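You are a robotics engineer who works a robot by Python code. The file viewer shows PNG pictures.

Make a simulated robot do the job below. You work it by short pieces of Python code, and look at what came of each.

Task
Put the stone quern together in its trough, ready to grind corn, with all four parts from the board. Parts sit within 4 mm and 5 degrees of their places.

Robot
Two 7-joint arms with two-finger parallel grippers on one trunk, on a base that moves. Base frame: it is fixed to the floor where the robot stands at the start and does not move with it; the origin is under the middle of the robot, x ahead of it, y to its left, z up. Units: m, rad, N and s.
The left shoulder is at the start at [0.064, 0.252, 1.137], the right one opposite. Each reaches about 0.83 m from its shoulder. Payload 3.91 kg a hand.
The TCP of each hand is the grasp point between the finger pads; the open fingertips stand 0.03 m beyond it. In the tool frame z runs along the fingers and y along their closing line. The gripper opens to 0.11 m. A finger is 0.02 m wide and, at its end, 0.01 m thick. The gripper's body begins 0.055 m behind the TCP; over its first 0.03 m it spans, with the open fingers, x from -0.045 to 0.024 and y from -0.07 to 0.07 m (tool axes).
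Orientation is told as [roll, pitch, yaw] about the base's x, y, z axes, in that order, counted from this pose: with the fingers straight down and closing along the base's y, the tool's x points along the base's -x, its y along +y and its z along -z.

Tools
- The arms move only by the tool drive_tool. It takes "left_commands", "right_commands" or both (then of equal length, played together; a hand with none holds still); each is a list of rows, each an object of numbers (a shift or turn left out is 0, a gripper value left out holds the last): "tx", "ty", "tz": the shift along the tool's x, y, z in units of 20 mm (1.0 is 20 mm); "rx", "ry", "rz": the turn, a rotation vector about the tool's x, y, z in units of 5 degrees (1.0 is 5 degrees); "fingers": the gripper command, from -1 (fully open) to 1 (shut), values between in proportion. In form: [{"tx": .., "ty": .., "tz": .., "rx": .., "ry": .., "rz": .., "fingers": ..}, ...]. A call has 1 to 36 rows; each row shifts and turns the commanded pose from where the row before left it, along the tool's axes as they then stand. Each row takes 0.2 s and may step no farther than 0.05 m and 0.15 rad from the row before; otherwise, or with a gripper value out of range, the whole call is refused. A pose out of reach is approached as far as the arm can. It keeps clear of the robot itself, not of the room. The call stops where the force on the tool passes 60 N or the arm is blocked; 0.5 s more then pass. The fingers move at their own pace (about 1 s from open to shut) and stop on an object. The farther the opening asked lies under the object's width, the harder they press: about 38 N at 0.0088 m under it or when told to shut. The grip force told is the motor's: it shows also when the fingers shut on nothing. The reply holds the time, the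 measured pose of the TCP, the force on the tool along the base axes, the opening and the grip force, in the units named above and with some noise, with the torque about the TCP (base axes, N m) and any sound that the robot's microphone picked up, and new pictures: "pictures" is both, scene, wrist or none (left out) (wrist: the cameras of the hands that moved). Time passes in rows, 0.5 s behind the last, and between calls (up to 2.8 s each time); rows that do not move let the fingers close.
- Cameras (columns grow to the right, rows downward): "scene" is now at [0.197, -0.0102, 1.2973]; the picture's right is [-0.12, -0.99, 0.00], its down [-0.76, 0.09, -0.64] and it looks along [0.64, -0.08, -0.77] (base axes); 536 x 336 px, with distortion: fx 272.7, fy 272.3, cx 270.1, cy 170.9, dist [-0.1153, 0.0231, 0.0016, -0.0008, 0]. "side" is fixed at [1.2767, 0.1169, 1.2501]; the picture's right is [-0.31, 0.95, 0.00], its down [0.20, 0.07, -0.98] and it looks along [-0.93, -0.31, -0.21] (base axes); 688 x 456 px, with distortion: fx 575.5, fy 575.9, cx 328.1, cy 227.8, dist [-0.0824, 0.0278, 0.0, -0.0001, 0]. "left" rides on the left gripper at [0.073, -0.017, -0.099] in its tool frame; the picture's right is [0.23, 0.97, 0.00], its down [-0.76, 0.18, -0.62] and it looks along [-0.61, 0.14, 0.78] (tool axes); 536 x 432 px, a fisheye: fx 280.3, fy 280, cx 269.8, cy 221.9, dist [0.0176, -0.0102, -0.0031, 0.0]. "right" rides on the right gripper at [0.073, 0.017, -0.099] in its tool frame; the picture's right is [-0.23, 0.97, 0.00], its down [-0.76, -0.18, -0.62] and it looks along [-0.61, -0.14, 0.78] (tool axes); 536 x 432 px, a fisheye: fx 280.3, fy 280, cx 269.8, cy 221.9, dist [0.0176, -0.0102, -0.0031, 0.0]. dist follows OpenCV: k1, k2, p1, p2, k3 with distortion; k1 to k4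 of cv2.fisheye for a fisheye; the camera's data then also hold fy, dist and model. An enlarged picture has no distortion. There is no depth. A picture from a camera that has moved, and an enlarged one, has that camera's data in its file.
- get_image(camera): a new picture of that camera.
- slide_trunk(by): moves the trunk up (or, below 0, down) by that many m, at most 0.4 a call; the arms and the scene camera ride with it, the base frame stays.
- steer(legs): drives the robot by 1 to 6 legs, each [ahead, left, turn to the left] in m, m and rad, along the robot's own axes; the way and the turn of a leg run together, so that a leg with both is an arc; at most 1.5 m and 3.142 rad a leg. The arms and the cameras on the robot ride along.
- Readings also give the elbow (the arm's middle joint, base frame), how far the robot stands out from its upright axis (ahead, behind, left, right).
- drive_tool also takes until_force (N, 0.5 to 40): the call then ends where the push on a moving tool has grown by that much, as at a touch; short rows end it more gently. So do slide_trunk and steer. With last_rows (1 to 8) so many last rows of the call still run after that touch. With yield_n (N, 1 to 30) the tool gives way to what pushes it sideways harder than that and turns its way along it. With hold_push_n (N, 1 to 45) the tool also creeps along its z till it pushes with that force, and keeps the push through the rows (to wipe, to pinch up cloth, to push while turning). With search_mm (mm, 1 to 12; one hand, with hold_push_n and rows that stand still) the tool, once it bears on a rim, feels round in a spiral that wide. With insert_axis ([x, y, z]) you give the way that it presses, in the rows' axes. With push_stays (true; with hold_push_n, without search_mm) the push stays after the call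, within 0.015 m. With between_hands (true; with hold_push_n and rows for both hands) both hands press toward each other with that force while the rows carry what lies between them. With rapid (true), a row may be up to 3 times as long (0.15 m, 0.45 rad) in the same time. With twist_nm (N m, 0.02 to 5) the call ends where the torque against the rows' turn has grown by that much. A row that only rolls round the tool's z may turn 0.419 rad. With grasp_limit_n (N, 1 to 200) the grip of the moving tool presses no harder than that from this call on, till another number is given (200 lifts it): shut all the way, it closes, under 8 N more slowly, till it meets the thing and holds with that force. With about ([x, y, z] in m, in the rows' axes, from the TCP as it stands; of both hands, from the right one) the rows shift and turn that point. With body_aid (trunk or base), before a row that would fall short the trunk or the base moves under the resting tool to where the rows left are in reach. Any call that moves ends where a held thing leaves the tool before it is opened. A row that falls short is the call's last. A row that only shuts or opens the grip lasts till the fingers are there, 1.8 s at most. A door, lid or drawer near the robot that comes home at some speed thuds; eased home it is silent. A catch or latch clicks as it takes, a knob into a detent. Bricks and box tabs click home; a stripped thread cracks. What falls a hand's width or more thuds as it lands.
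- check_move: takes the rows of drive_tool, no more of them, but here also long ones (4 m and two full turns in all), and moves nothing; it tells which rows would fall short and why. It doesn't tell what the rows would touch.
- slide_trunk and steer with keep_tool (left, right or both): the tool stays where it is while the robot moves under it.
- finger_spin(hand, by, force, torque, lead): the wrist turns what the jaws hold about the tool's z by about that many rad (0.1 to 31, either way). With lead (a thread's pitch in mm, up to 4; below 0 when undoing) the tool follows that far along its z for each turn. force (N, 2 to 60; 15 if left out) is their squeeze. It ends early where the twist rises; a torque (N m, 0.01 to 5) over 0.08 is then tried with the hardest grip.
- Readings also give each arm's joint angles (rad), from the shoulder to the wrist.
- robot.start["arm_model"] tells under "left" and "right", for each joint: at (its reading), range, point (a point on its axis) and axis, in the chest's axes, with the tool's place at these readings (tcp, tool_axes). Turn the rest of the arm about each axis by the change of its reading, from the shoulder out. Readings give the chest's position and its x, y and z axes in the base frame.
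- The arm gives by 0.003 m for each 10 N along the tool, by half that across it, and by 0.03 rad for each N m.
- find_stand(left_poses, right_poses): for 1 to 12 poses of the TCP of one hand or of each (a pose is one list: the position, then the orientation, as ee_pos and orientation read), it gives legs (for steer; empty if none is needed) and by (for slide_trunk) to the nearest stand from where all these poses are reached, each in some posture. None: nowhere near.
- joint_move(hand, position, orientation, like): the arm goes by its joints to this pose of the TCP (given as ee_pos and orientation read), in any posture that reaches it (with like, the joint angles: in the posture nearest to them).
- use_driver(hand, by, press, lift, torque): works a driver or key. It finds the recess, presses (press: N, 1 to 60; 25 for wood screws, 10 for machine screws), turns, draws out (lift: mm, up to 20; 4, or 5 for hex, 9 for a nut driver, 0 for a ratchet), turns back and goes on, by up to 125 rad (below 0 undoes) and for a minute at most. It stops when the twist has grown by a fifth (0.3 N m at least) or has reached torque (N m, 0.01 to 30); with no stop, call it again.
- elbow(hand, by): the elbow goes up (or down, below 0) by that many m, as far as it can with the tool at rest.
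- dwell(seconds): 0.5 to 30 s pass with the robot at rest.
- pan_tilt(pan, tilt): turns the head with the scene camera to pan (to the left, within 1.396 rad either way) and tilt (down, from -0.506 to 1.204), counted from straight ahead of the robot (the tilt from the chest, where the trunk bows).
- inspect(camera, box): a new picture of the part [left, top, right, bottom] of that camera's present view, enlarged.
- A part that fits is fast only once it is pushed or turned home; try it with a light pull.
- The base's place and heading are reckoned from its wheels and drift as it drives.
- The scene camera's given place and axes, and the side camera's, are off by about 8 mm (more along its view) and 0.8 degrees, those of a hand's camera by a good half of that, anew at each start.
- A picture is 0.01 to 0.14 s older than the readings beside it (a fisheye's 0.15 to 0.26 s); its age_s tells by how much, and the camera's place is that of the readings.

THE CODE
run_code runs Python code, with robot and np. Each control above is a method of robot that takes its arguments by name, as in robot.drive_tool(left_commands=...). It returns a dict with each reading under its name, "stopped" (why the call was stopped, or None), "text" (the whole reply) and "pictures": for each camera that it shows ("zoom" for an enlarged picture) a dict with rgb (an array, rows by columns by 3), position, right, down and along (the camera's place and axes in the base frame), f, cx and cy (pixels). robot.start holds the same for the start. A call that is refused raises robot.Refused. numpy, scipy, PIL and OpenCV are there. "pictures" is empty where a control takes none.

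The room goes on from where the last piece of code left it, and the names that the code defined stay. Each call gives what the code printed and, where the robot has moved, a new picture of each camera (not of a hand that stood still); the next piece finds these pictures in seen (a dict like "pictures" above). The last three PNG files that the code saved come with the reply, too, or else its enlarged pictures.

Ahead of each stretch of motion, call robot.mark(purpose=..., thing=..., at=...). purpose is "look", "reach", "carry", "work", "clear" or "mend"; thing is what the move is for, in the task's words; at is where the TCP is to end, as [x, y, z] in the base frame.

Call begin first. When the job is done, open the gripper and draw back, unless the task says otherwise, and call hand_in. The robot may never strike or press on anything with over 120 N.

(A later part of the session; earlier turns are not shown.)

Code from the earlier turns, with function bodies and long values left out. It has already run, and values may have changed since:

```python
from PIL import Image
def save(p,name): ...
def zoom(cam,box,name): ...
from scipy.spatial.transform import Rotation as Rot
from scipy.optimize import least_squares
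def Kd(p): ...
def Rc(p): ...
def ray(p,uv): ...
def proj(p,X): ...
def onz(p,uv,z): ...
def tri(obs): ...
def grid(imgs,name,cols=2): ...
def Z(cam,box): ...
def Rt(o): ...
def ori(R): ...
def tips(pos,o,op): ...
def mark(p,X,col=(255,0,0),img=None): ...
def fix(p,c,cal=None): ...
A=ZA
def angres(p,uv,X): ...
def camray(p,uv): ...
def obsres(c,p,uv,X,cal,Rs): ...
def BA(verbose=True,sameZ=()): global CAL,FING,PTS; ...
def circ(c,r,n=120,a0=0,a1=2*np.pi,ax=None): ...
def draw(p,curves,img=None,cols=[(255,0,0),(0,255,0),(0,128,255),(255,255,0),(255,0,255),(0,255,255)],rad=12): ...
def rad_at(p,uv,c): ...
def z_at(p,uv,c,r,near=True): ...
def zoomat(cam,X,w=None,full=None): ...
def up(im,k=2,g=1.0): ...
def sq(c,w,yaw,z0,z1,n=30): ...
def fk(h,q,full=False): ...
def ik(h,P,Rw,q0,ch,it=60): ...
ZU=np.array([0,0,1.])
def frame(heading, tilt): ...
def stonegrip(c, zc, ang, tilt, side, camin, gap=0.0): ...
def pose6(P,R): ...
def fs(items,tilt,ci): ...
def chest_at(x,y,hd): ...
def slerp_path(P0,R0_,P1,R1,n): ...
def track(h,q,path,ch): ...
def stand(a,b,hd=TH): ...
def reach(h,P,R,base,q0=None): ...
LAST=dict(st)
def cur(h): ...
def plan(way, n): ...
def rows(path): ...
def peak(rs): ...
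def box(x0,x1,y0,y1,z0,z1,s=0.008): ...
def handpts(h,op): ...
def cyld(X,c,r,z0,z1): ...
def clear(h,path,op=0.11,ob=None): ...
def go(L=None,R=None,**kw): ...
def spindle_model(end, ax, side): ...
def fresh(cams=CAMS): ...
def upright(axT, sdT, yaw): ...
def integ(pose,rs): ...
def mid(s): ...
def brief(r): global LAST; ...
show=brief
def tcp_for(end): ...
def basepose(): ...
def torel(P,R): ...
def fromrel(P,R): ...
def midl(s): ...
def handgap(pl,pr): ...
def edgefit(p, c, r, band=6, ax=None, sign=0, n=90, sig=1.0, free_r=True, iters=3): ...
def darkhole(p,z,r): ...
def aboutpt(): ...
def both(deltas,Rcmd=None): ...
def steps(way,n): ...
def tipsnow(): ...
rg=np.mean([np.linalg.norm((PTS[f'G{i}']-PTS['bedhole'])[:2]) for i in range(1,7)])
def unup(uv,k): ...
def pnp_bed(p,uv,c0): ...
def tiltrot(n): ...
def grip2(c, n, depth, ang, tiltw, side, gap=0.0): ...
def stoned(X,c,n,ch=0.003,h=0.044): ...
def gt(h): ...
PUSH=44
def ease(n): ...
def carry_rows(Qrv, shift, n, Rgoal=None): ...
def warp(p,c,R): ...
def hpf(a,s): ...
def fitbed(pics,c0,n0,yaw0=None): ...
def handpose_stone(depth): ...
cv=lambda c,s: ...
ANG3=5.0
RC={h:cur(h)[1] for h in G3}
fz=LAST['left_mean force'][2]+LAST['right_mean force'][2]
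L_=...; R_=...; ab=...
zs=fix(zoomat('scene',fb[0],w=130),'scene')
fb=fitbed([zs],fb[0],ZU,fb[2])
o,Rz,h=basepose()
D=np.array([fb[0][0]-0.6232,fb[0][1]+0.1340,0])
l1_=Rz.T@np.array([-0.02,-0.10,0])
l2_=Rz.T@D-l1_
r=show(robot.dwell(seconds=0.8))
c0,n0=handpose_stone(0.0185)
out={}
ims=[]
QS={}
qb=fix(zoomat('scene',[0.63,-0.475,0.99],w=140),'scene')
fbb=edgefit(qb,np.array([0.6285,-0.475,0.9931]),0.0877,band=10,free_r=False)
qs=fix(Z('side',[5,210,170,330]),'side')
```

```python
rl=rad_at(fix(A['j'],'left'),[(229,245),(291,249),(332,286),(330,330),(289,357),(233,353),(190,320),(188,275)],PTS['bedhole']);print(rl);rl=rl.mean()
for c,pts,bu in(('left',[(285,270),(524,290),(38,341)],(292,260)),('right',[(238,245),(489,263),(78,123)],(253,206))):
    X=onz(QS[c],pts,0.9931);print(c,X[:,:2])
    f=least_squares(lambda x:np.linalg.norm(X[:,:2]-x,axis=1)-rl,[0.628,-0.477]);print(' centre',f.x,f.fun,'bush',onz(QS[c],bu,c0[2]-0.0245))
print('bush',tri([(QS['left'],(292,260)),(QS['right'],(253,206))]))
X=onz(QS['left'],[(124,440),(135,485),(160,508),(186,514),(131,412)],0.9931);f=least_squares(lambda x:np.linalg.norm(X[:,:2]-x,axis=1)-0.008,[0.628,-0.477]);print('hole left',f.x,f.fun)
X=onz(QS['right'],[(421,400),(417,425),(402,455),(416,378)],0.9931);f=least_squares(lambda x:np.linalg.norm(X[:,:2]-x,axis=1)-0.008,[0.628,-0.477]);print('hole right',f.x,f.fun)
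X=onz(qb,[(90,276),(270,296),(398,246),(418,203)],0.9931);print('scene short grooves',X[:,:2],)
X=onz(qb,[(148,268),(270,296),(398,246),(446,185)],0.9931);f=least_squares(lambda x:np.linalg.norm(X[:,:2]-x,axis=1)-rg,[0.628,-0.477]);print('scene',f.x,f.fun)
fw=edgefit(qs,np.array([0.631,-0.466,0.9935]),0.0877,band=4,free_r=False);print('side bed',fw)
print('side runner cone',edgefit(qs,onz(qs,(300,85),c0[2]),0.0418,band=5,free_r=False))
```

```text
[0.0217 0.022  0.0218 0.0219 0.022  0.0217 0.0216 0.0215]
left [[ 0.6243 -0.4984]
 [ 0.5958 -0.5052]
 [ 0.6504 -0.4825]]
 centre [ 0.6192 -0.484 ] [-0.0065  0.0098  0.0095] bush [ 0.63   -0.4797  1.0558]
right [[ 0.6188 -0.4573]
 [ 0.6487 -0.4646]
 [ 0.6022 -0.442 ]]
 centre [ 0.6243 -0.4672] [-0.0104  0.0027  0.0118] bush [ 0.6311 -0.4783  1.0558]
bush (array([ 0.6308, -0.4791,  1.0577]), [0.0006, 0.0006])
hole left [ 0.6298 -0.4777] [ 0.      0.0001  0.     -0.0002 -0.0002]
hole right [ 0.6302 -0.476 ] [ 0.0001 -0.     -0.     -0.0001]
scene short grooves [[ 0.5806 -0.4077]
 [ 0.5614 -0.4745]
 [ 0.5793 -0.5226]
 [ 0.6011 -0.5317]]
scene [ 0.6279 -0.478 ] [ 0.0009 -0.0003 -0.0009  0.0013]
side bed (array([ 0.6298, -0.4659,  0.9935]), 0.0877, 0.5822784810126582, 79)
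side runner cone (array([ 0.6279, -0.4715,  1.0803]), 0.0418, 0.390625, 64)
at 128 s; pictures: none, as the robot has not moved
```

```python
o,Rz,h=basepose();RC={k:Rot.from_euler('z',h+0.013).as_matrix()@v for k,v in RC.items()}
Qc=Rot.from_matrix(tiltrot(n0).T).as_rotvec();u5=Rot.from_euler('z',ANG3,degrees=True).apply([0,1.,0]);rollpart=u5*(Qc@u5)
Rg={k:Rot.from_rotvec(rollpart).as_matrix()@RC[k] for k in RC}
L_,R_,ab=carry_rows((Qc-rollpart)*0.6+rollpart,[-0.0005,0.0026,-0.016],7,Rg)
r=go(L_+[{}]*3,R_+[{}]*3,between_hands=True,hold_push_n=PUSH,about=ab);RC=Rg;fresh()
c0,n0=handpose_stone(0.0185);print(c0,n0)
ims=[]
for c in('left','right'):
    QS[c]=fix(zoomat(c,c0-[0,0,0.036],w=80),c);ims.append(up(QS[c]['rgb'],1,.45))
grid(ims,'g1.png')
```

```text
t: 130.0
left_ee_pos: [0.6229, -0.3911, 1.0699]
left_orientation: [0.003, 0.336, 1.651]
left_wrist_force: [-6.2, 43.1, -12.7]
left_mean force: [-5.59, 43.77, -13.01]
left_moment: [1.33, 0.04, -0.47]
left_opening: 0.1099
left_grasp_force: 1.2
left_joint angles: [2.005, 0.679, -1.173, 1.77, -1.396, 1.63, -0.354]
right_ee_pos: [0.6376, -0.5662, 1.0715]
right_orientation: [0.0, 0.339, -1.502]
right_wrist_force: [5.2, -42.6, -12.7]
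right_mean force: [6.1, -43.62, -12.21]
right_moment: [-1.35, -0.1, 0.15]
right_opening: 0.1101
right_grasp_force: 0.6
right_joint angles: [2.107, 0.408, -1.318, 1.545, 1.787, -1.552, 2.66]
robot x, y, heading: [0.117, -0.5183, -0.016]
chest position: [0.163, -0.5201, 1.1441]
stops so far: 1
[ 0.6303 -0.4784  1.0645] [0.0005 0.0121 0.9999]
at 130 s; pictures: scene, right, left, side, g1.png
```

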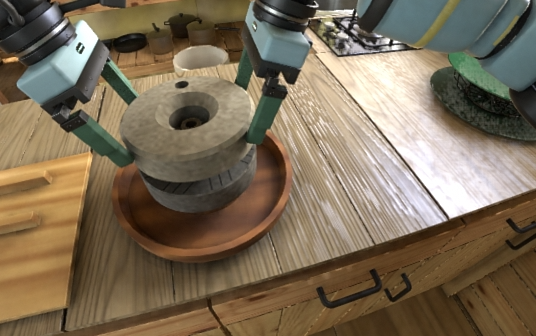

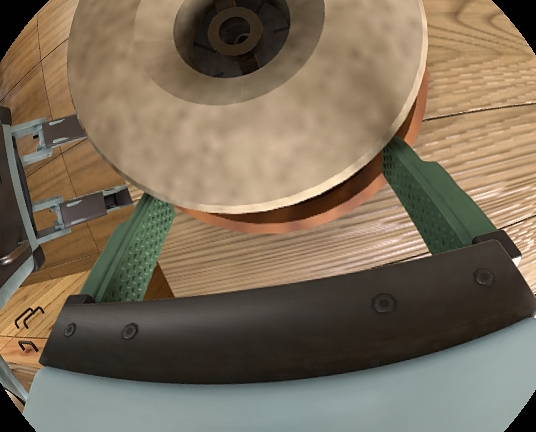

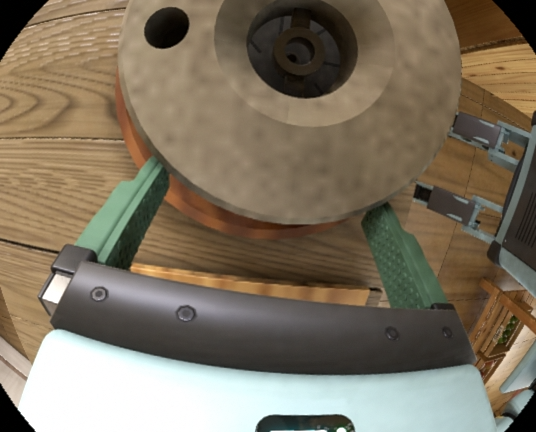

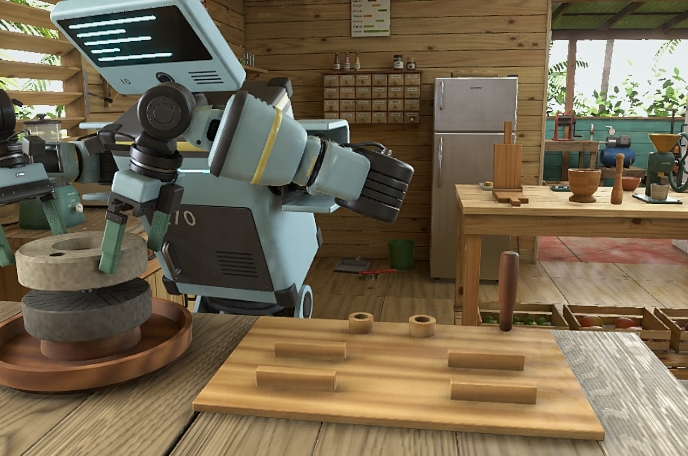

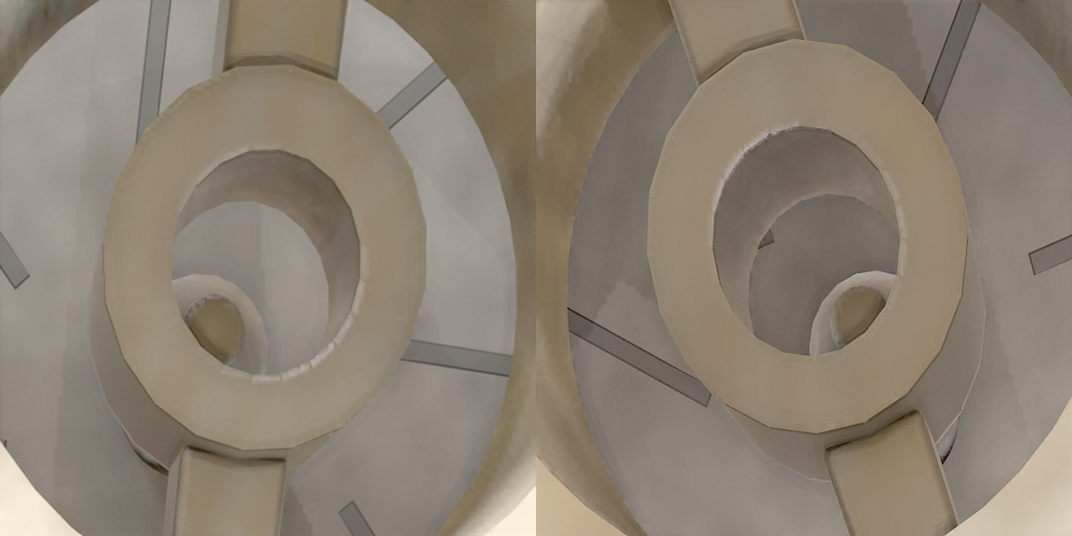

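```python
tp=tri([(QS['left'],(215,330)),(QS['right'],(326,320))]);bu=tri([(QS['left'],(266,264)),(QS['right'],(270,241))]);print(tp,bu)
off=(tp[0]-bu[0])[:2];print(off)
if np.linalg.norm(off)<0.003:
    L_,R_,ab=carry_rows([0,0,0],[off[0],off[1],-0.034],12)
    r=go(L_+[{}]*3,R_+[{}]*3,between_hands=True,hold_push_n=PUSH,about=ab);fresh()
    c0,n0=handpose_stone(0.0185);print(c0,n0,'load',LAST['left_mean force'][2]+LAST['right_mean force'][2])
    y3=Z('side',[5,240,175,365]);Image.fromarray(up(y3['rgb'],1.5,.7)).save('g2.png')
```

```text
(array([ 0.6327, -0.4774,  1.0211]), [0.0, 0.0]) (array([ 0.6314, -0.4778,  1.0405]), [0.0001, 0.0001])
[0.0013 0.0004]
t: 133.1
left_ee_pos: [0.6231, -0.3898, 1.0426]
left_orientation: [0.002, 0.344, 1.647]
left_wrist_force: [-5.2, 42.6, -1.6]
left_mean force: [-5.29, 43.22, -0.99]
left_moment: [1.18, 0.14, -0.49]
left_opening: 0.1099
left_grasp_force: 0.6
left_joint angles: [1.948, 0.698, -1.187, 1.792, -1.438, 1.581, -0.374]
right_ee_pos: [0.638, -0.5658, 1.0423]
right_orientation: [0.002, 0.351, -1.502]
right_wrist_force: [7.5, -43.9, -1.3]
right_mean force: [8.07, -44.6, -1.42]
right_moment: [-1.16, 0.0, 0.1]
right_opening: 0.1101
right_grasp_force: 0.0
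right_joint angles: [2.053, 0.421, -1.332, 1.567, 1.745, -1.506, 2.653]
robot x, y, heading: [0.117, -0.5183, -0.016]
chest position: [0.1624, -0.5213, 1.1457]
stops so far: 1
[ 0.6306 -0.4777  1.0365] [ 0.0001 -0.0012  1.    ] load -2.41
at 133 s; pictures: scene, right, left, side, g2.png
```

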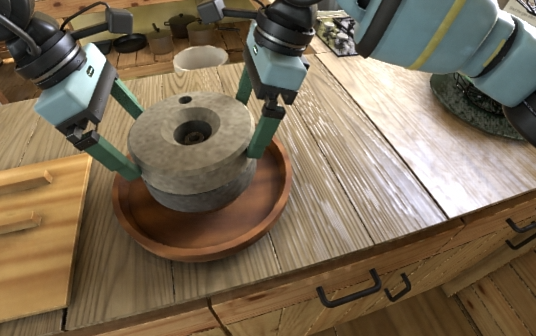

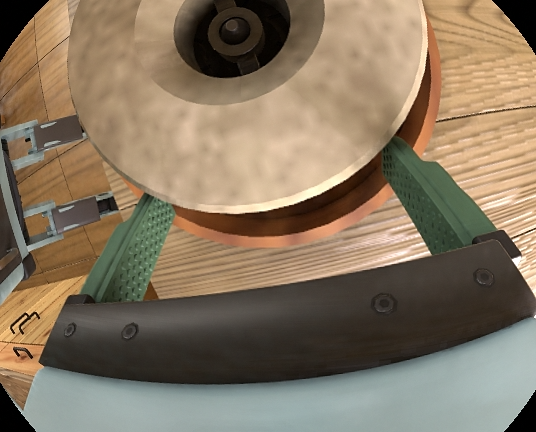

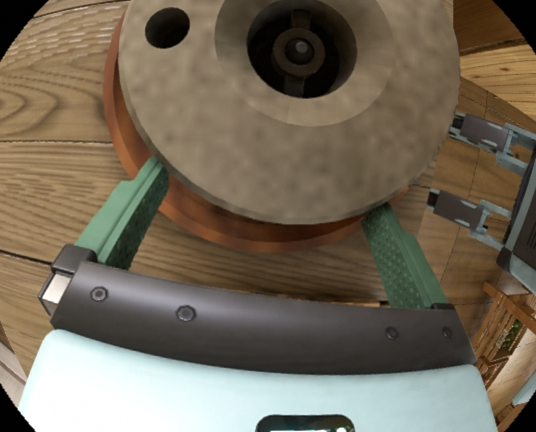

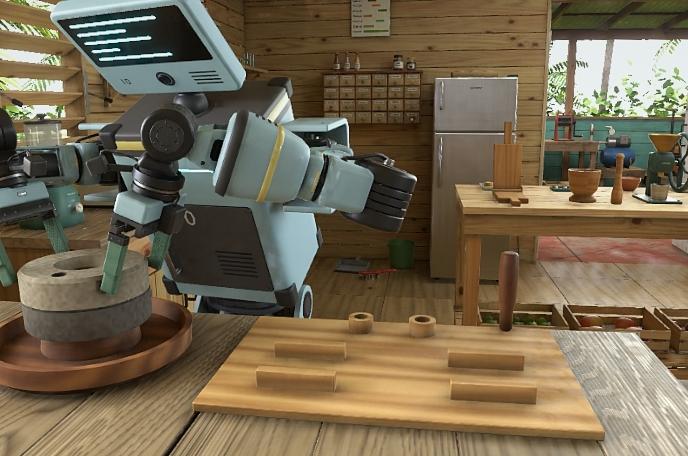

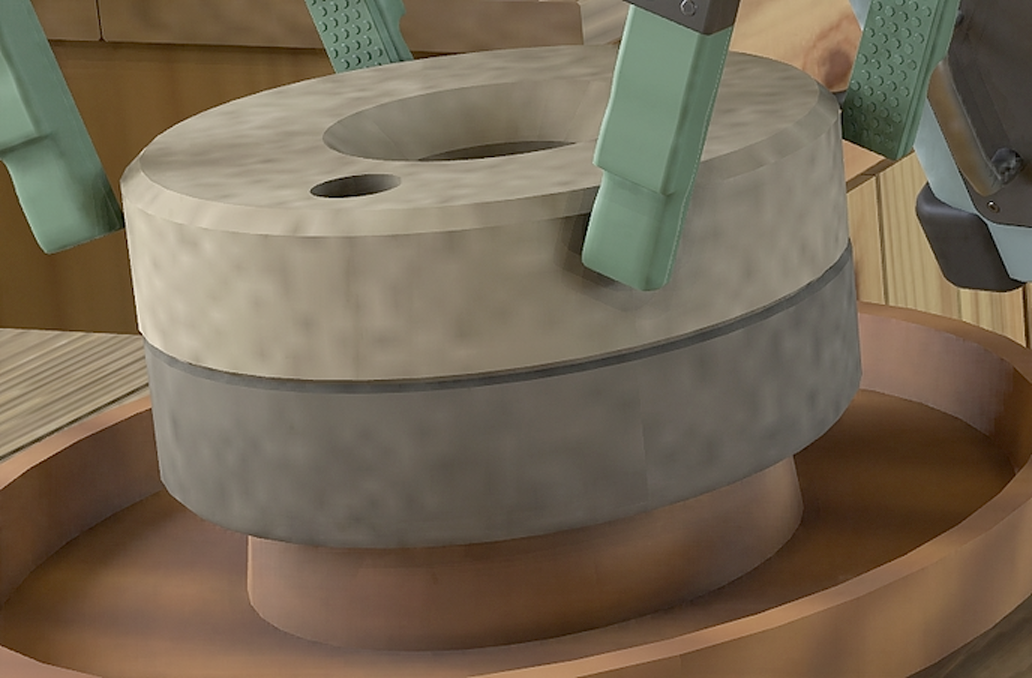

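```python
ZT=1.0375
guess=np.array([0.6306+0.0635,-0.4777+0.012,ZT]);ims=[];hh={}
for c in('left','scene'):
    q=fix(zoomat(c,guess,w=90 if c=='left' else 60),c);f1=edgefit(q,guess,0.0109,band=25,free_r=False,sign=1);f1=edgefit(q,f1[0],0.0109,band=6,sign=1);hh[c]=(q,f1);print(c,f1)
    ims.append(draw(q,[circ(f1[0],f1[1],30)],img=up(q['rgb'],1,.6),rad=8))
print(tri([(q,proj(q,f[0])) for q,f in hh.values()]))
qc=fix(Z('scene',[25,275,115,331]),'scene');ims.append(qc['rgb'])
grid(ims,'g1.png')
HW=np.array([0.398,0.111,1.003]);base=(*LAST['robot x, y, heading'][:2],np.degrees(LAST['robot x, y, heading'][2]))
q0=LAST['left_joint angles']
for hd,tl in[(60,35),(80,35),(45,35),(60,25)]: print(hd,tl,reach('left',HW,frame(hd,tl),base,q0))
for hd,tl in[(0,35),(-25,35),(-40,35)]: print(hd,tl,reach('left',guess+[0,0,0.11],frame(hd,tl),base,q0),reach('left',guess+[0,0,0.063],frame(hd,tl),base,q0))
```

```text
left (array([ 0.6942, -0.4657,  1.0375]), np.float64(0.010574019011718642), 1.0, 90)
scene (array([ 0.6918, -0.466 ,  1.0375]), np.float64(0.010625654704140642), 1.0, 87)
(array([ 0.6947, -0.4658,  1.0359]), [0.0004, 0.0004])
60 35 left q[ 1.92  2.15 -1.43  2.28 -2.07  1.35 -1.88] e0.0000 margin0.23 elbow z1.16
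80 35 left q[ 1.89  2.03 -1.4   2.25 -2.1   1.6  -1.51] e0.0000 margin0.26 elbow z1.16
45 35 left q[ 1.94  2.23 -1.45  2.26 -1.98  1.17 -2.2 ] e0.0000 margin0.25 elbow z1.16
60 25 left q[ 1.89  2.11 -1.36  2.17 -1.86  1.42 -1.98] e0.0000 margin0.34 elbow z1.16
0 35 left q[ 2.44  0.37 -1.58  1.66 -1.78  1.51 -1.83] e0.0000 margin0.49 elbow z1.26 left q[ 2.37  0.38 -1.63  1.73 -1.85  1.47 -1.76] e0.0000 margin0.54 elbow z1.24
-25 35 left q[ 2.33  0.48 -1.44  1.7  -1.73  1.38 -2.3 ] e0.0000 margin0.63 elbow z1.23 left q[ 2.26  0.5  -1.49  1.77 -1.81  1.32 -2.25] e0.0000 margin0.69 elbow z1.21
-40 35 left q[ 2.25  0.52 -1.36  1.67 -1.64  1.33 -2.62] e0.0000 margin0.38 elbow z1.21 left q[ 2.19  0.54 -1.41  1.74 -1.71  1.26 -2.58] e0.0000 margin0.42 elbow z1.19
at 133 s; pictures: g1.png
```

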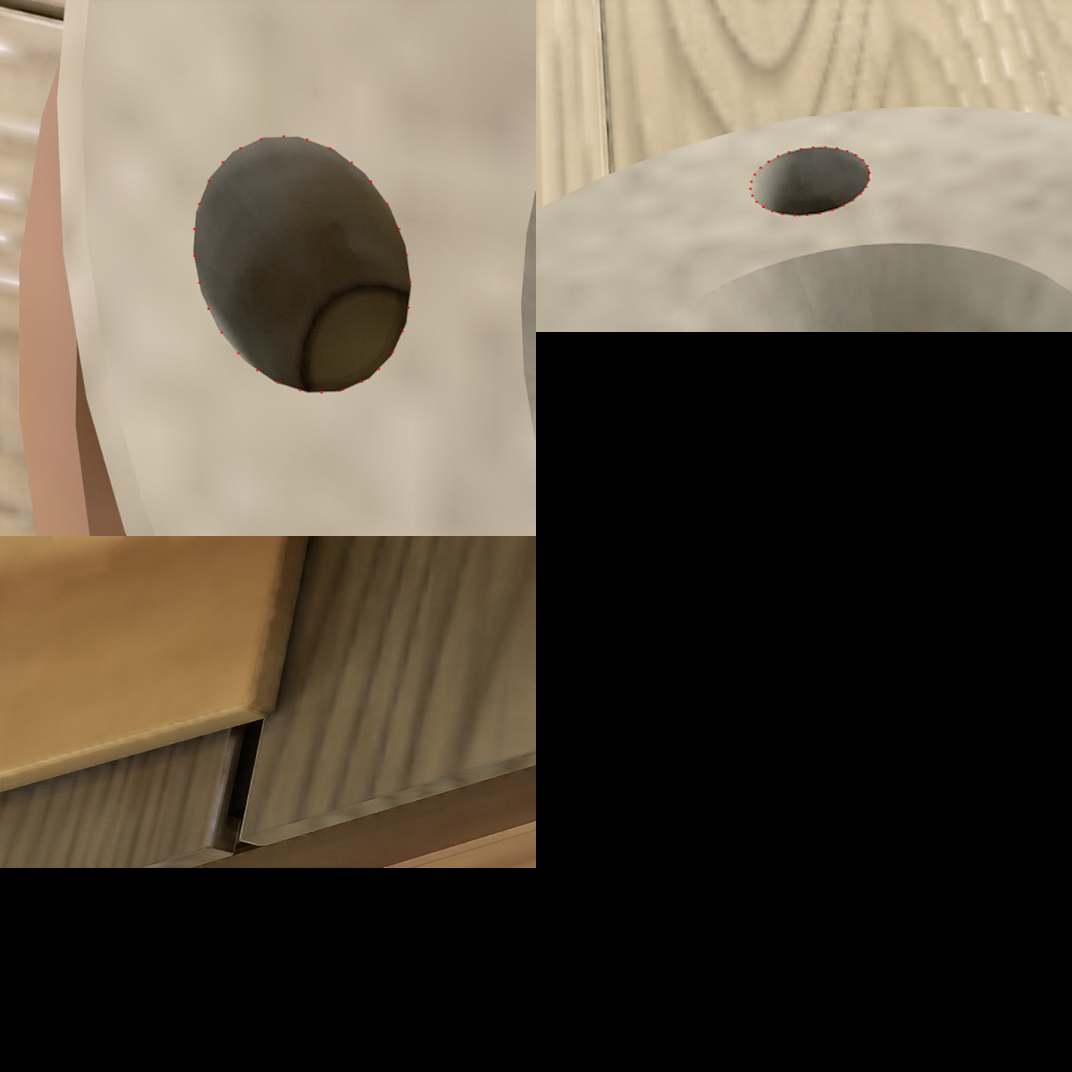

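```python
HOLE=np.array([0.6945,-0.4658,1.0365])
bcO=onz(qc,(252,168),0.9073)+[0.0015,0,0];bedO=np.array([0.631,-0.4775]);bedW=np.array([0.6303,-0.466]);bcW=PTS['bc2'][:2]
a_=np.arctan2(*(bcO[:2]-bedO)[::-1])-np.arctan2(*(bcW-bedW)[::-1]);print('drift',a_,np.linalg.norm(bcO[:2]-bedO),np.linalg.norm(bcW-bedW))
R2=Rot.from_euler('z',a_).as_matrix()[:2,:2]
def w2o(p): return np.r_[(bedO+bcO[:2])/2+R2@(np.array(p)[:2]-(bedW+bcW)/2),p[2]]
HT=w2o(PTS['htop']);print(HT)
RH=frame(65,30);PH=np.r_[HT[:2],1.002];preH=PH-RH[:,2]*0.085
uu=Rot.from_euler('z',4.5,degrees=True).apply([0,1.,0])
PLn,_=cur('left');PRn,_=cur('right')
rel=[(0,0),(0.004,0),(0.009,0),(0.015,0.001),(0.023,0.005),(0.034,0.014)]
pl0=[(PLn+uu*a+[0,0,b],RC['left'],None) for a,b in rel];pr0=[(PRn-uu*a+[0,0,b],RC['right'],None) for a,b in rel]
robot.mark(purpose='clear',thing='runner stone',at=pl0[-1][0].tolist())
r=go(rows(pl0),rows(pr0))
PLn,RLn=cur('left');PRn,RRn=cur('right')
pl=plan([(PLn,RLn,0.11),(np.array([0.56,-0.24,1.095]),frame(88,-8),0.11),(np.array([0.44,-0.04,1.11]),frame(72,20),0.09),(preH,RH,0.075)],20)
pr=plan([(PRn,RRn,None),(np.array([0.57,-0.72,1.14]),RRn,None)],12);pr+=[pr[-1]]*8
OB6={'handle':(HT,0.015,0.9,1.032),'quern':([0.631,-0.4775],0.09,0.9,1.037)}
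print(peak(rows(pl)),clear('left',pl,ob=OB6),clear('right',pr,ob=OB6),clear('left',plan([(preH,RH,0.075),(PH,RH,0.05)],6),ob=OB6))
ck=robot.check_move(left_commands=rows(pl)+rows(plan([(preH,RH,0.075),(PH,RH,0.05)],6)),right_commands=rows(pr)+[{}]*6)['text'];print(ck)
if 'every row' in ck and not r['stopped']:
    robot.mark(purpose='reach',thing='handle',at=PH.tolist())
    r=go(rows(pl)+[{},{}],rows(pr)+[{},{}]);fresh()
    g1=zoomat('left',np.r_[HT[:2],0.975],w=230);cv=[circ(HT,0.012,40),circ(np.r_[HT[:2],0.9075],0.01,40),circ(np.r_[HT[:2],0.995],0.0145,40),[w2o(PTS['bc1'])]]
    Image.fromarray(up(draw(fix(g1,'left'),cv,img=up(g1['rgb'],1,.6),rad=8),1.5)).save('g1.png')
```

```text
drift -0.014277689701177376 0.26721572390469983 0.2679826212914483
[0.4041 0.1123 1.0324]
t: 134.6
left_ee_pos: [0.6175, -0.3726, 1.0572]
left_orientation: [-0.004, 0.402, 1.648]
left_wrist_force: [1.2, 0.1, 0.6]
left_moment: [-0.01, 0.01, 0.0]
left_opening: 0.1098
left_grasp_force: 0.1
left_joint angles: [1.941, 0.763, -1.143, 1.82, -1.393, 1.566, -0.403]
right_ee_pos: [0.6367, -0.5786, 1.0583]
right_orientation: [0.009, 0.405, -1.485]
right_wrist_force: [0.1, 0.5, -0.1]
right_moment: [0.01, 0.0, 0.01]
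right_opening: 0.11
right_grasp_force: 0.0
right_joint angles: [2.047, 0.475, -1.288, 1.593, 1.784, -1.504, 2.616]
robot x, y, heading: [0.1169, -0.5183, -0.016]
chest position: [0.162, -0.5212, 1.1457]
stops so far: 1
(np.float64(0.0355), np.float64(0.091)) {'handlef': 0.035, 'quernf': 0.008} {'quernf': 0.006} {'handlef': 0.01, 'handleb': 0.022}
left hand would fall short: row 12, 13, 14, 15, 16, 17, 18, 19, 20 (row 12: joint 1, 6 at its end (1 is at the shoulder); short by 0.004 m and 0.0 rad; another posture of the arm reaches the last pose; with body_aid the robot looks for a place from which the rows are in reach)
at 135 s; pictures: scene, right, left, side
```

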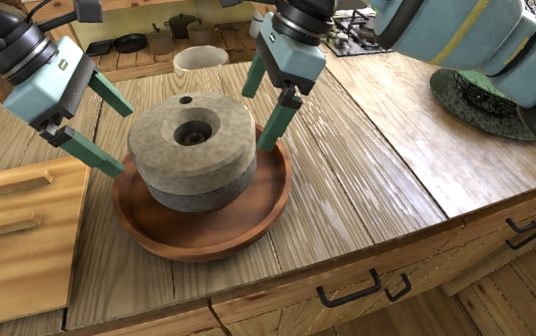

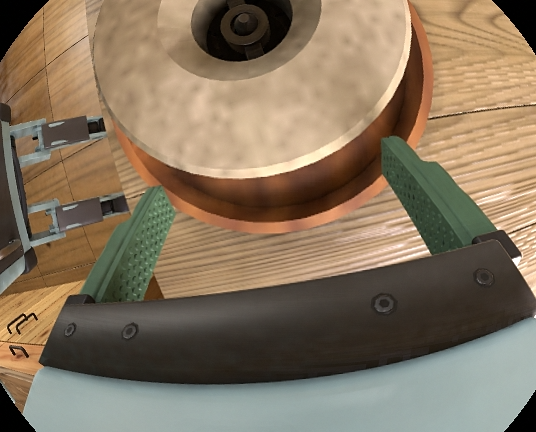

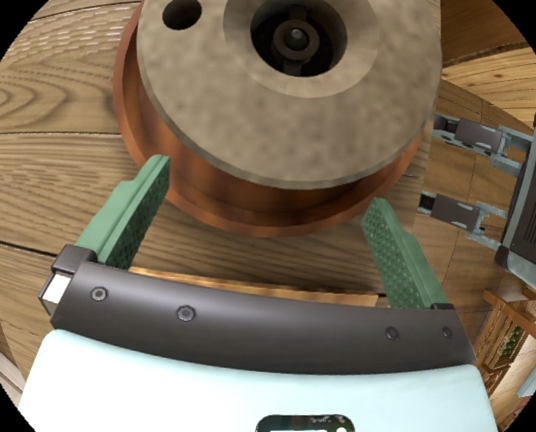

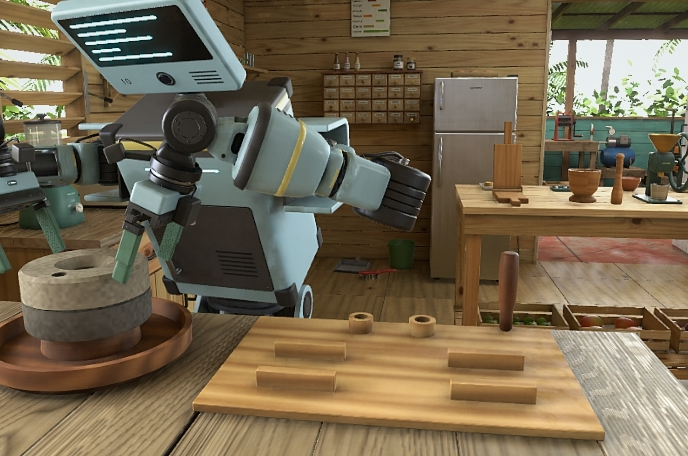

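```python
def mk(hd,tl,zmid,back=0.075):
    RH=frame(hd,tl);PH=np.r_[HT[:2],1.002];preH=PH-RH[:,2]*back
    rv=Rot.from_matrix(RH@RLn.T).as_rotvec();m=lambda s:Rot.from_rotvec(rv*s).as_matrix()@RLn
    pl=plan([(PLn,RLn,0.11),(np.array([0.575,-0.24,zmid]),m(0.3),0.11),(np.array([0.45,-0.03,zmid]),m(0.8),0.09),(preH,RH,0.075)],20)
    return RH,PH,preH,pl
for hd,tl,zm in[(45,35,1.075),(60,35,1.07),(35,35,1.075),(50,45,1.07),(30,25,1.08)]:
    RH,PH,preH,pl=mk(hd,tl,zm)
    dn=plan([(preH,RH,0.075),(PH,RH,0.05)],3)
    RI=frame(-25,tl)
    cp=plan([(PH,RH,None),(PH+[0.02,-0.01,0.06],RH,None),(np.array([0.58,-0.17,1.14]),frame(hd*0.4-15,tl),None),(HOLE+[0,0,0.115],RI,None)],12)
    print(hd,tl,zm,clear('left',pl,ob=OB6),robot.check_move(left_commands=rows(pl)+rows(dn)+rows(cp))['text'])
```

```text
45 35 1.075 {'handlef': 0.019, 'quernf': 0.008} every row is in reach
60 35 1.07 {'handlef': 0.024, 'quernf': 0.008} every row is in reach
35 35 1.075 {'handlef': 0.016, 'quernf': 0.008} every row is in reach
50 45 1.07 {'handlef': 0.022, 'quernf': 0.008} every row is in reach
30 25 1.08 {'handlef': 0.015, 'quernf': 0.008} every row is in reach
at 135 s; pictures: scene, side
```

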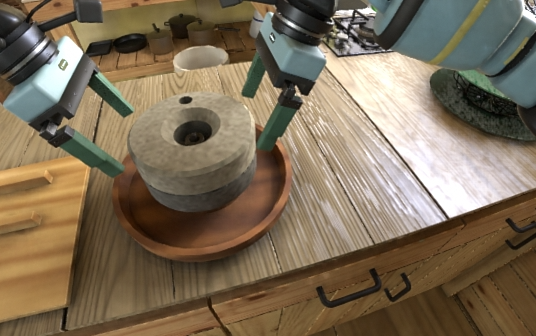

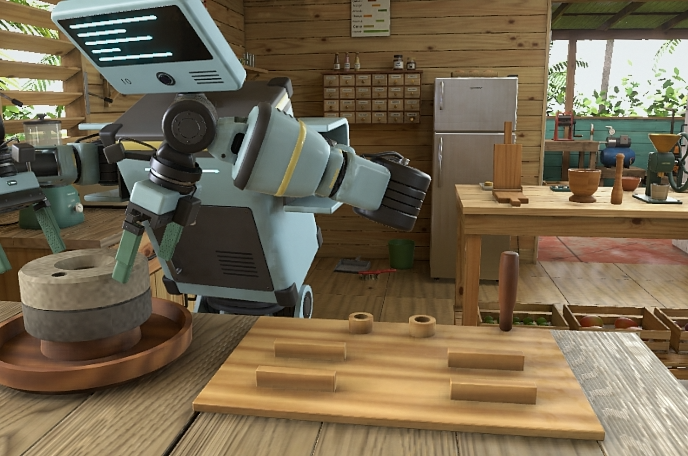

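```python
RH,PH,preH,pl=mk(60,35,1.07,0.08)
print(clear('left',pl,ob=OB6),peak(rows(pl)))
robot.mark(purpose='reach',thing='handle',at=PH.tolist())
r=go(rows(pl)+[{},{}],rows(pr)+[{},{}]);fresh();print(preH,ori(RH))
g1=zoomat('left',np.r_[HT[:2],0.975],w=230);cv=[circ(HT,0.012,40),circ(np.r_[HT[:2],0.9075],0.01,40),circ(np.r_[HT[:2],0.995],0.0145,40),[w2o(PTS['bc1'])]]
Image.fromarray(up(draw(fix(g1,'left'),cv,img=up(g1['rgb'],1,.6),rad=8),2)).save('g1.png')
```

```text
{'handlef': 0.027, 'quernf': 0.008} (np.float64(0.035), np.float64(0.086))
t: 139.5
left_ee_pos: [0.3799, 0.0723, 1.0687]
left_orientation: [-0.002, -0.616, 1.049]
left_wrist_force: [0.6, 0.1, 0.5]
left_mean force: [0.04, 0.52, -0.09]
left_moment: [-0.03, 0.02, -0.02]
left_opening: 0.0749
left_grasp_force: 0.1
left_joint angles: [2.042, 2.143, -1.234, 2.368, -1.918, 1.62, -1.909]
right_ee_pos: [0.5681, -0.7225, 1.14]
right_orientation: [0.009, 0.404, -1.485]
right_wrist_force: [0.2, 0.0, 0.5]
right_mean force: [-0.06, 0.15, 0.03]
right_moment: [0.01, -0.02, 0.0]
right_opening: 0.11
right_grasp_force: 0.1
right_joint angles: [2.133, 0.86, -1.127, 1.831, 2.011, -1.709, 2.576]
robot x, y, heading: [0.117, -0.5183, -0.016]
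chest position: [0.162, -0.5212, 1.1452]
stops so far: 1
[0.3811 0.0726 1.0675] [ 0.     -0.6109  1.0472]
at 140 s; pictures: scene, right, left, side, g1.png
```

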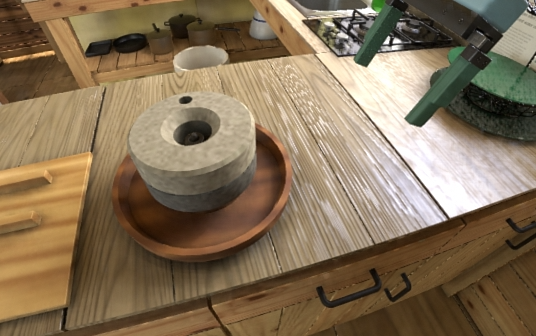

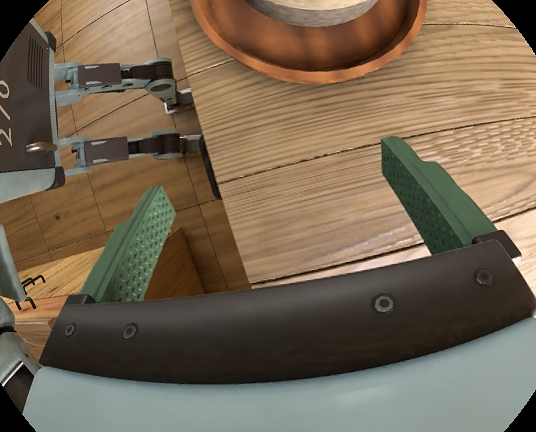

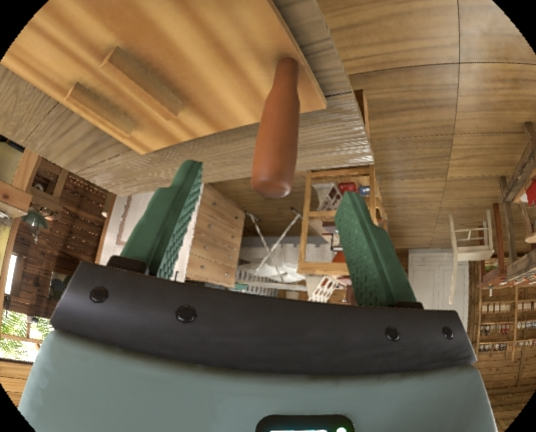

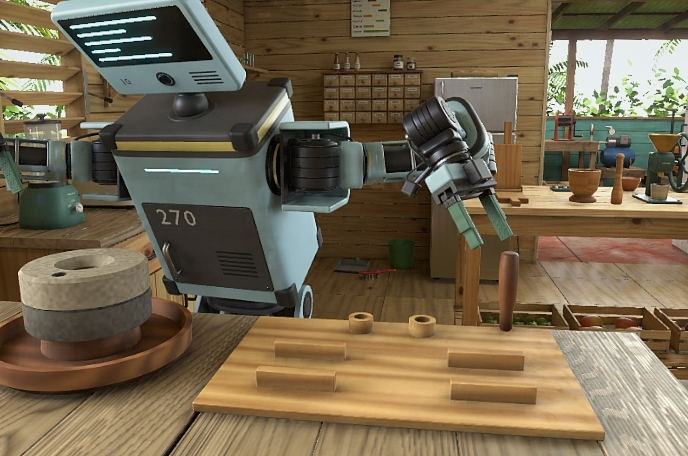

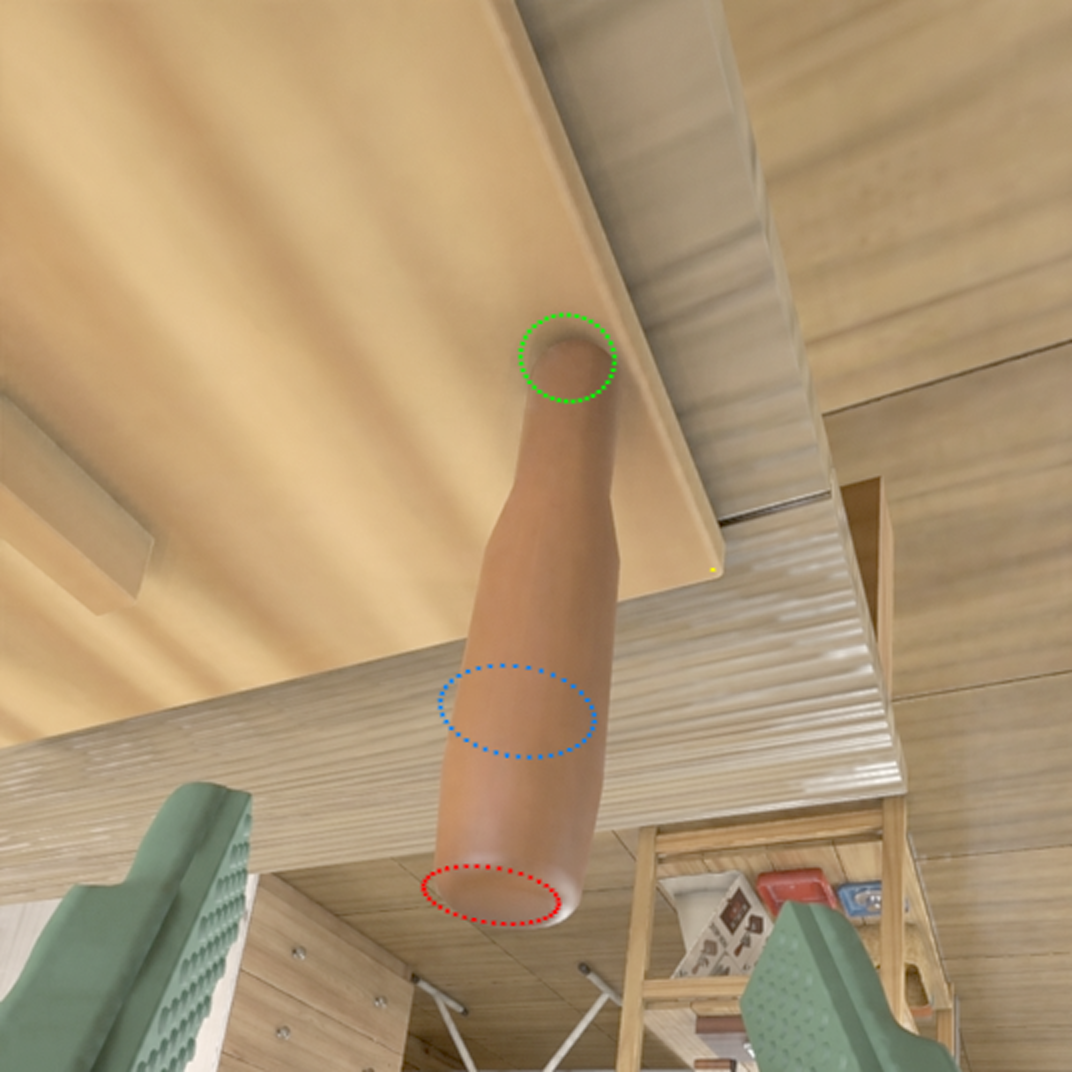

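```python
Gq=fix(g1,'left');tp=onz(Gq,unup((507,897),2),1.0324);bs=onz(Gq,unup((574,371),2),0.9075);print(tp,bs,HT)
HC=(tp[:2]*0.65+bs[:2]*0.35);PH=np.r_[HC,1.002]
PLn,RLn=cur('left')
p=plan([(PLn,RLn,0.075),(PH-RH[:,2]*0.035,RH,0.062),(PH,RH,0.048)],7)
r=go(rows(p)+[{}]);print(PH)
err=RH.T@(cur('left')[0]-PH);print('error in tool axes',err)
if abs(err[1])<0.0025 and not r['stopped']:
    r=go([{'fingers':1.0},{},{},{}]);fresh()
```

```text
[0.4011 0.1127 1.0324] [0.4034 0.1152 0.9075] [0.4041 0.1123 1.0324]
t: 141.3
left_ee_pos: [0.4042, 0.1143, 1.0005]
left_orientation: [0.003, -0.61, 1.048]
left_wrist_force: [0.9, -0.2, 0.3]
left_moment: [0.01, -0.01, -0.01]
left_opening: 0.048
left_grasp_force: 0.0
left_joint angles: [1.988, 2.115, -1.466, 2.241, -2.086, 1.382, -1.902]
right_ee_pos: [0.5682, -0.7224, 1.14]
right_orientation: [0.009, 0.404, -1.485]
right_wrist_force: [0.1, -0.1, 0.5]
right_moment: [0.02, 0.03, 0.03]
right_opening: 0.11
right_grasp_force: 0.0
right_joint angles: [2.133, 0.862, -1.127, 1.831, 2.011, -1.709, 2.576]
robot x, y, heading: [0.117, -0.5183, -0.016]
chest position: [0.1622, -0.5211, 1.1452]
stops so far: 1
[0.4019 0.1136 1.002 ]
error in tool axes [-0.0006 -0.0016  0.0023]
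t: 142.4
left_ee_pos: [0.4042, 0.1143, 1.0006]
left_orientation: [0.003, -0.61, 1.048]
left_wrist_force: [0.2, -1.1, 0.0]
left_mean force: [-0.09, -0.22, 0.29]
left_moment: [-0.01, -0.02, 0.0]
left_opening: 0.0285
left_grasp_force: 38.0
left_joint angles: [1.988, 2.115, -1.466, 2.239, -2.086, 1.382, -1.902]
right_ee_pos: [0.5681, -0.7225, 1.14]
right_orientation: [0.009, 0.404, -1.485]
right_wrist_force: [0.0, -0.2, 0.8]
right_mean force: [-0.04, 0.01, 0.14]
right_moment: [0.02, 0.0, 0.0]
right_opening: 0.11
right_grasp_force: 0.1
right_joint angles: [2.133, 0.86, -1.127, 1.831, 2.011, -1.709, 2.576]
robot x, y, heading: [0.117, -0.5183, -0.016]
chest position: [0.162, -0.5212, 1.1452]
stops so far: 1
at 142 s; pictures: scene, left, side
```

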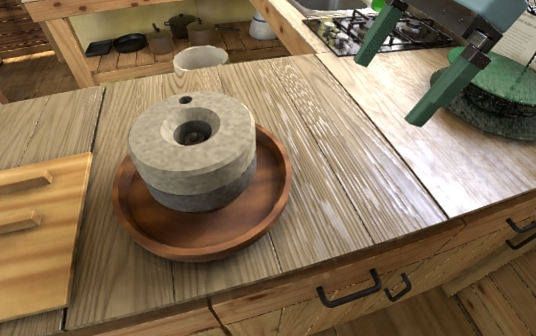

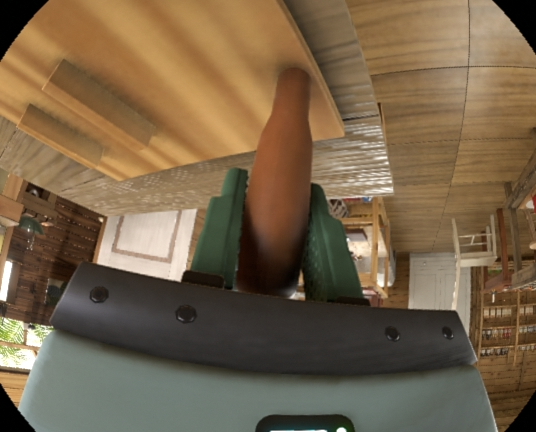

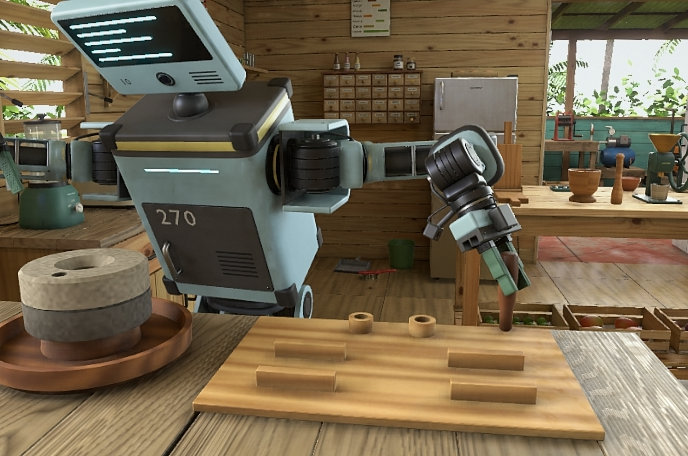

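```python
PLn,RLn=cur('left');botT=RLn.T@(np.r_[HC,0.9075]-PLn);botT[1]=0;hax=RLn.T@(-ZU);print(botT,hax)
RI=Rot.from_euler('z',-88,degrees=True).as_matrix()@RLn
PI=HOLE+[0,0,0.018]-RI@botT
def yawed(d): return Rot.from_euler('z',d,degrees=True).as_matrix()@RLn
p=plan([(PLn,RLn,None),(PLn+[0.012,-0.002,0.035],RLn,None),(np.array([0.52,0.0,1.08]),yawed(-28),None),(np.array([0.645,-0.25,1.15]),yawed(-64),None),(np.array([0.685,-0.40,1.158]),yawed(-82),None),(PI,RI,None)],33)
ck=robot.check_move(left_commands=rows(p))['text'];print(ck,peak(rows(p)),min(cyld(np.array([P+R@botT]),*OB6['quern']) for P,R,_ in p))
if 'every row' in ck:
    robot.mark(purpose='carry',thing='handle',at=(PI-[0,0,0.048]).tolist())
    r=go(rows(p)+[{},{}]);fresh()
    Pn,Rn_=cur('left');B_=Pn+Rn_@botT;print(B_,HOLE,Rn_@hax)
    def hmodel(B,ax): return [circ(B,0.0098,30,ax=-ax),circ(B-ax*0.033,0.01,30,ax=-ax),circ(B-ax*0.052,0.013,30,ax=-ax),circ(B-ax*0.125,0.012,30,ax=-ax)]
    cv=hmodel(B_,Rn_@hax)+[circ(HOLE,0.0107,30)]
    i1=zoomat('left',HOLE+[0,0,0.025],w=130);i2=zoomat('scene',HOLE+[0,0,0.04],w=110);i3=zoomat('side',HOLE+[0,0.011,0.06],w=200)
    grid([draw(fix(i1,'left'),cv,img=up(i1['rgb'],1,.7),rad=8),draw(fix(i2,'scene'),cv,img=up(i2['rgb'],1,.7),rad=8),up(i3['rgb'],1,.7)],'g1.png')
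```

```text
[0.0548 0.     0.0753] [ 0.5729 -0.0025  0.8196]
every row is in reach (np.float64(0.03), np.float64(0.096)) 0.01750000000000007
t: 150.1
left_ee_pos: [0.6938, -0.4674, 1.1499]
left_orientation: [0.003, -0.617, -0.486]
left_wrist_force: [0.2, -0.2, -0.8]
left_mean force: [-0.13, -0.08, -0.63]
left_moment: [0.02, -0.03, -0.01]
left_opening: 0.0284
left_grasp_force: 37.5
left_joint angles: [2.18, 0.459, -1.229, 1.684, -1.827, 1.508, -2.402]
right_ee_pos: [0.568, -0.7223, 1.14]
right_orientation: [0.009, 0.404, -1.485]
right_wrist_force: [0.2, -0.1, -0.3]
right_mean force: [-0.06, 0.17, -0.25]
right_moment: [-0.02, 0.02, 0.01]
right_opening: 0.11
right_grasp_force: 0.1
right_joint angles: [2.159, 0.867, -1.155, 1.829, 2.023, -1.695, 2.571]
robot x, y, heading: [0.117, -0.5183, -0.016]
chest position: [0.1605, -0.5202, 1.1437]
stops so far: 1
[ 0.6929 -0.4667  1.0568] [ 0.6945 -0.4658  1.0365] [ 0.0062 -0.0033 -1.    ]
at 150 s; pictures: scene, left, side, g1.png
```

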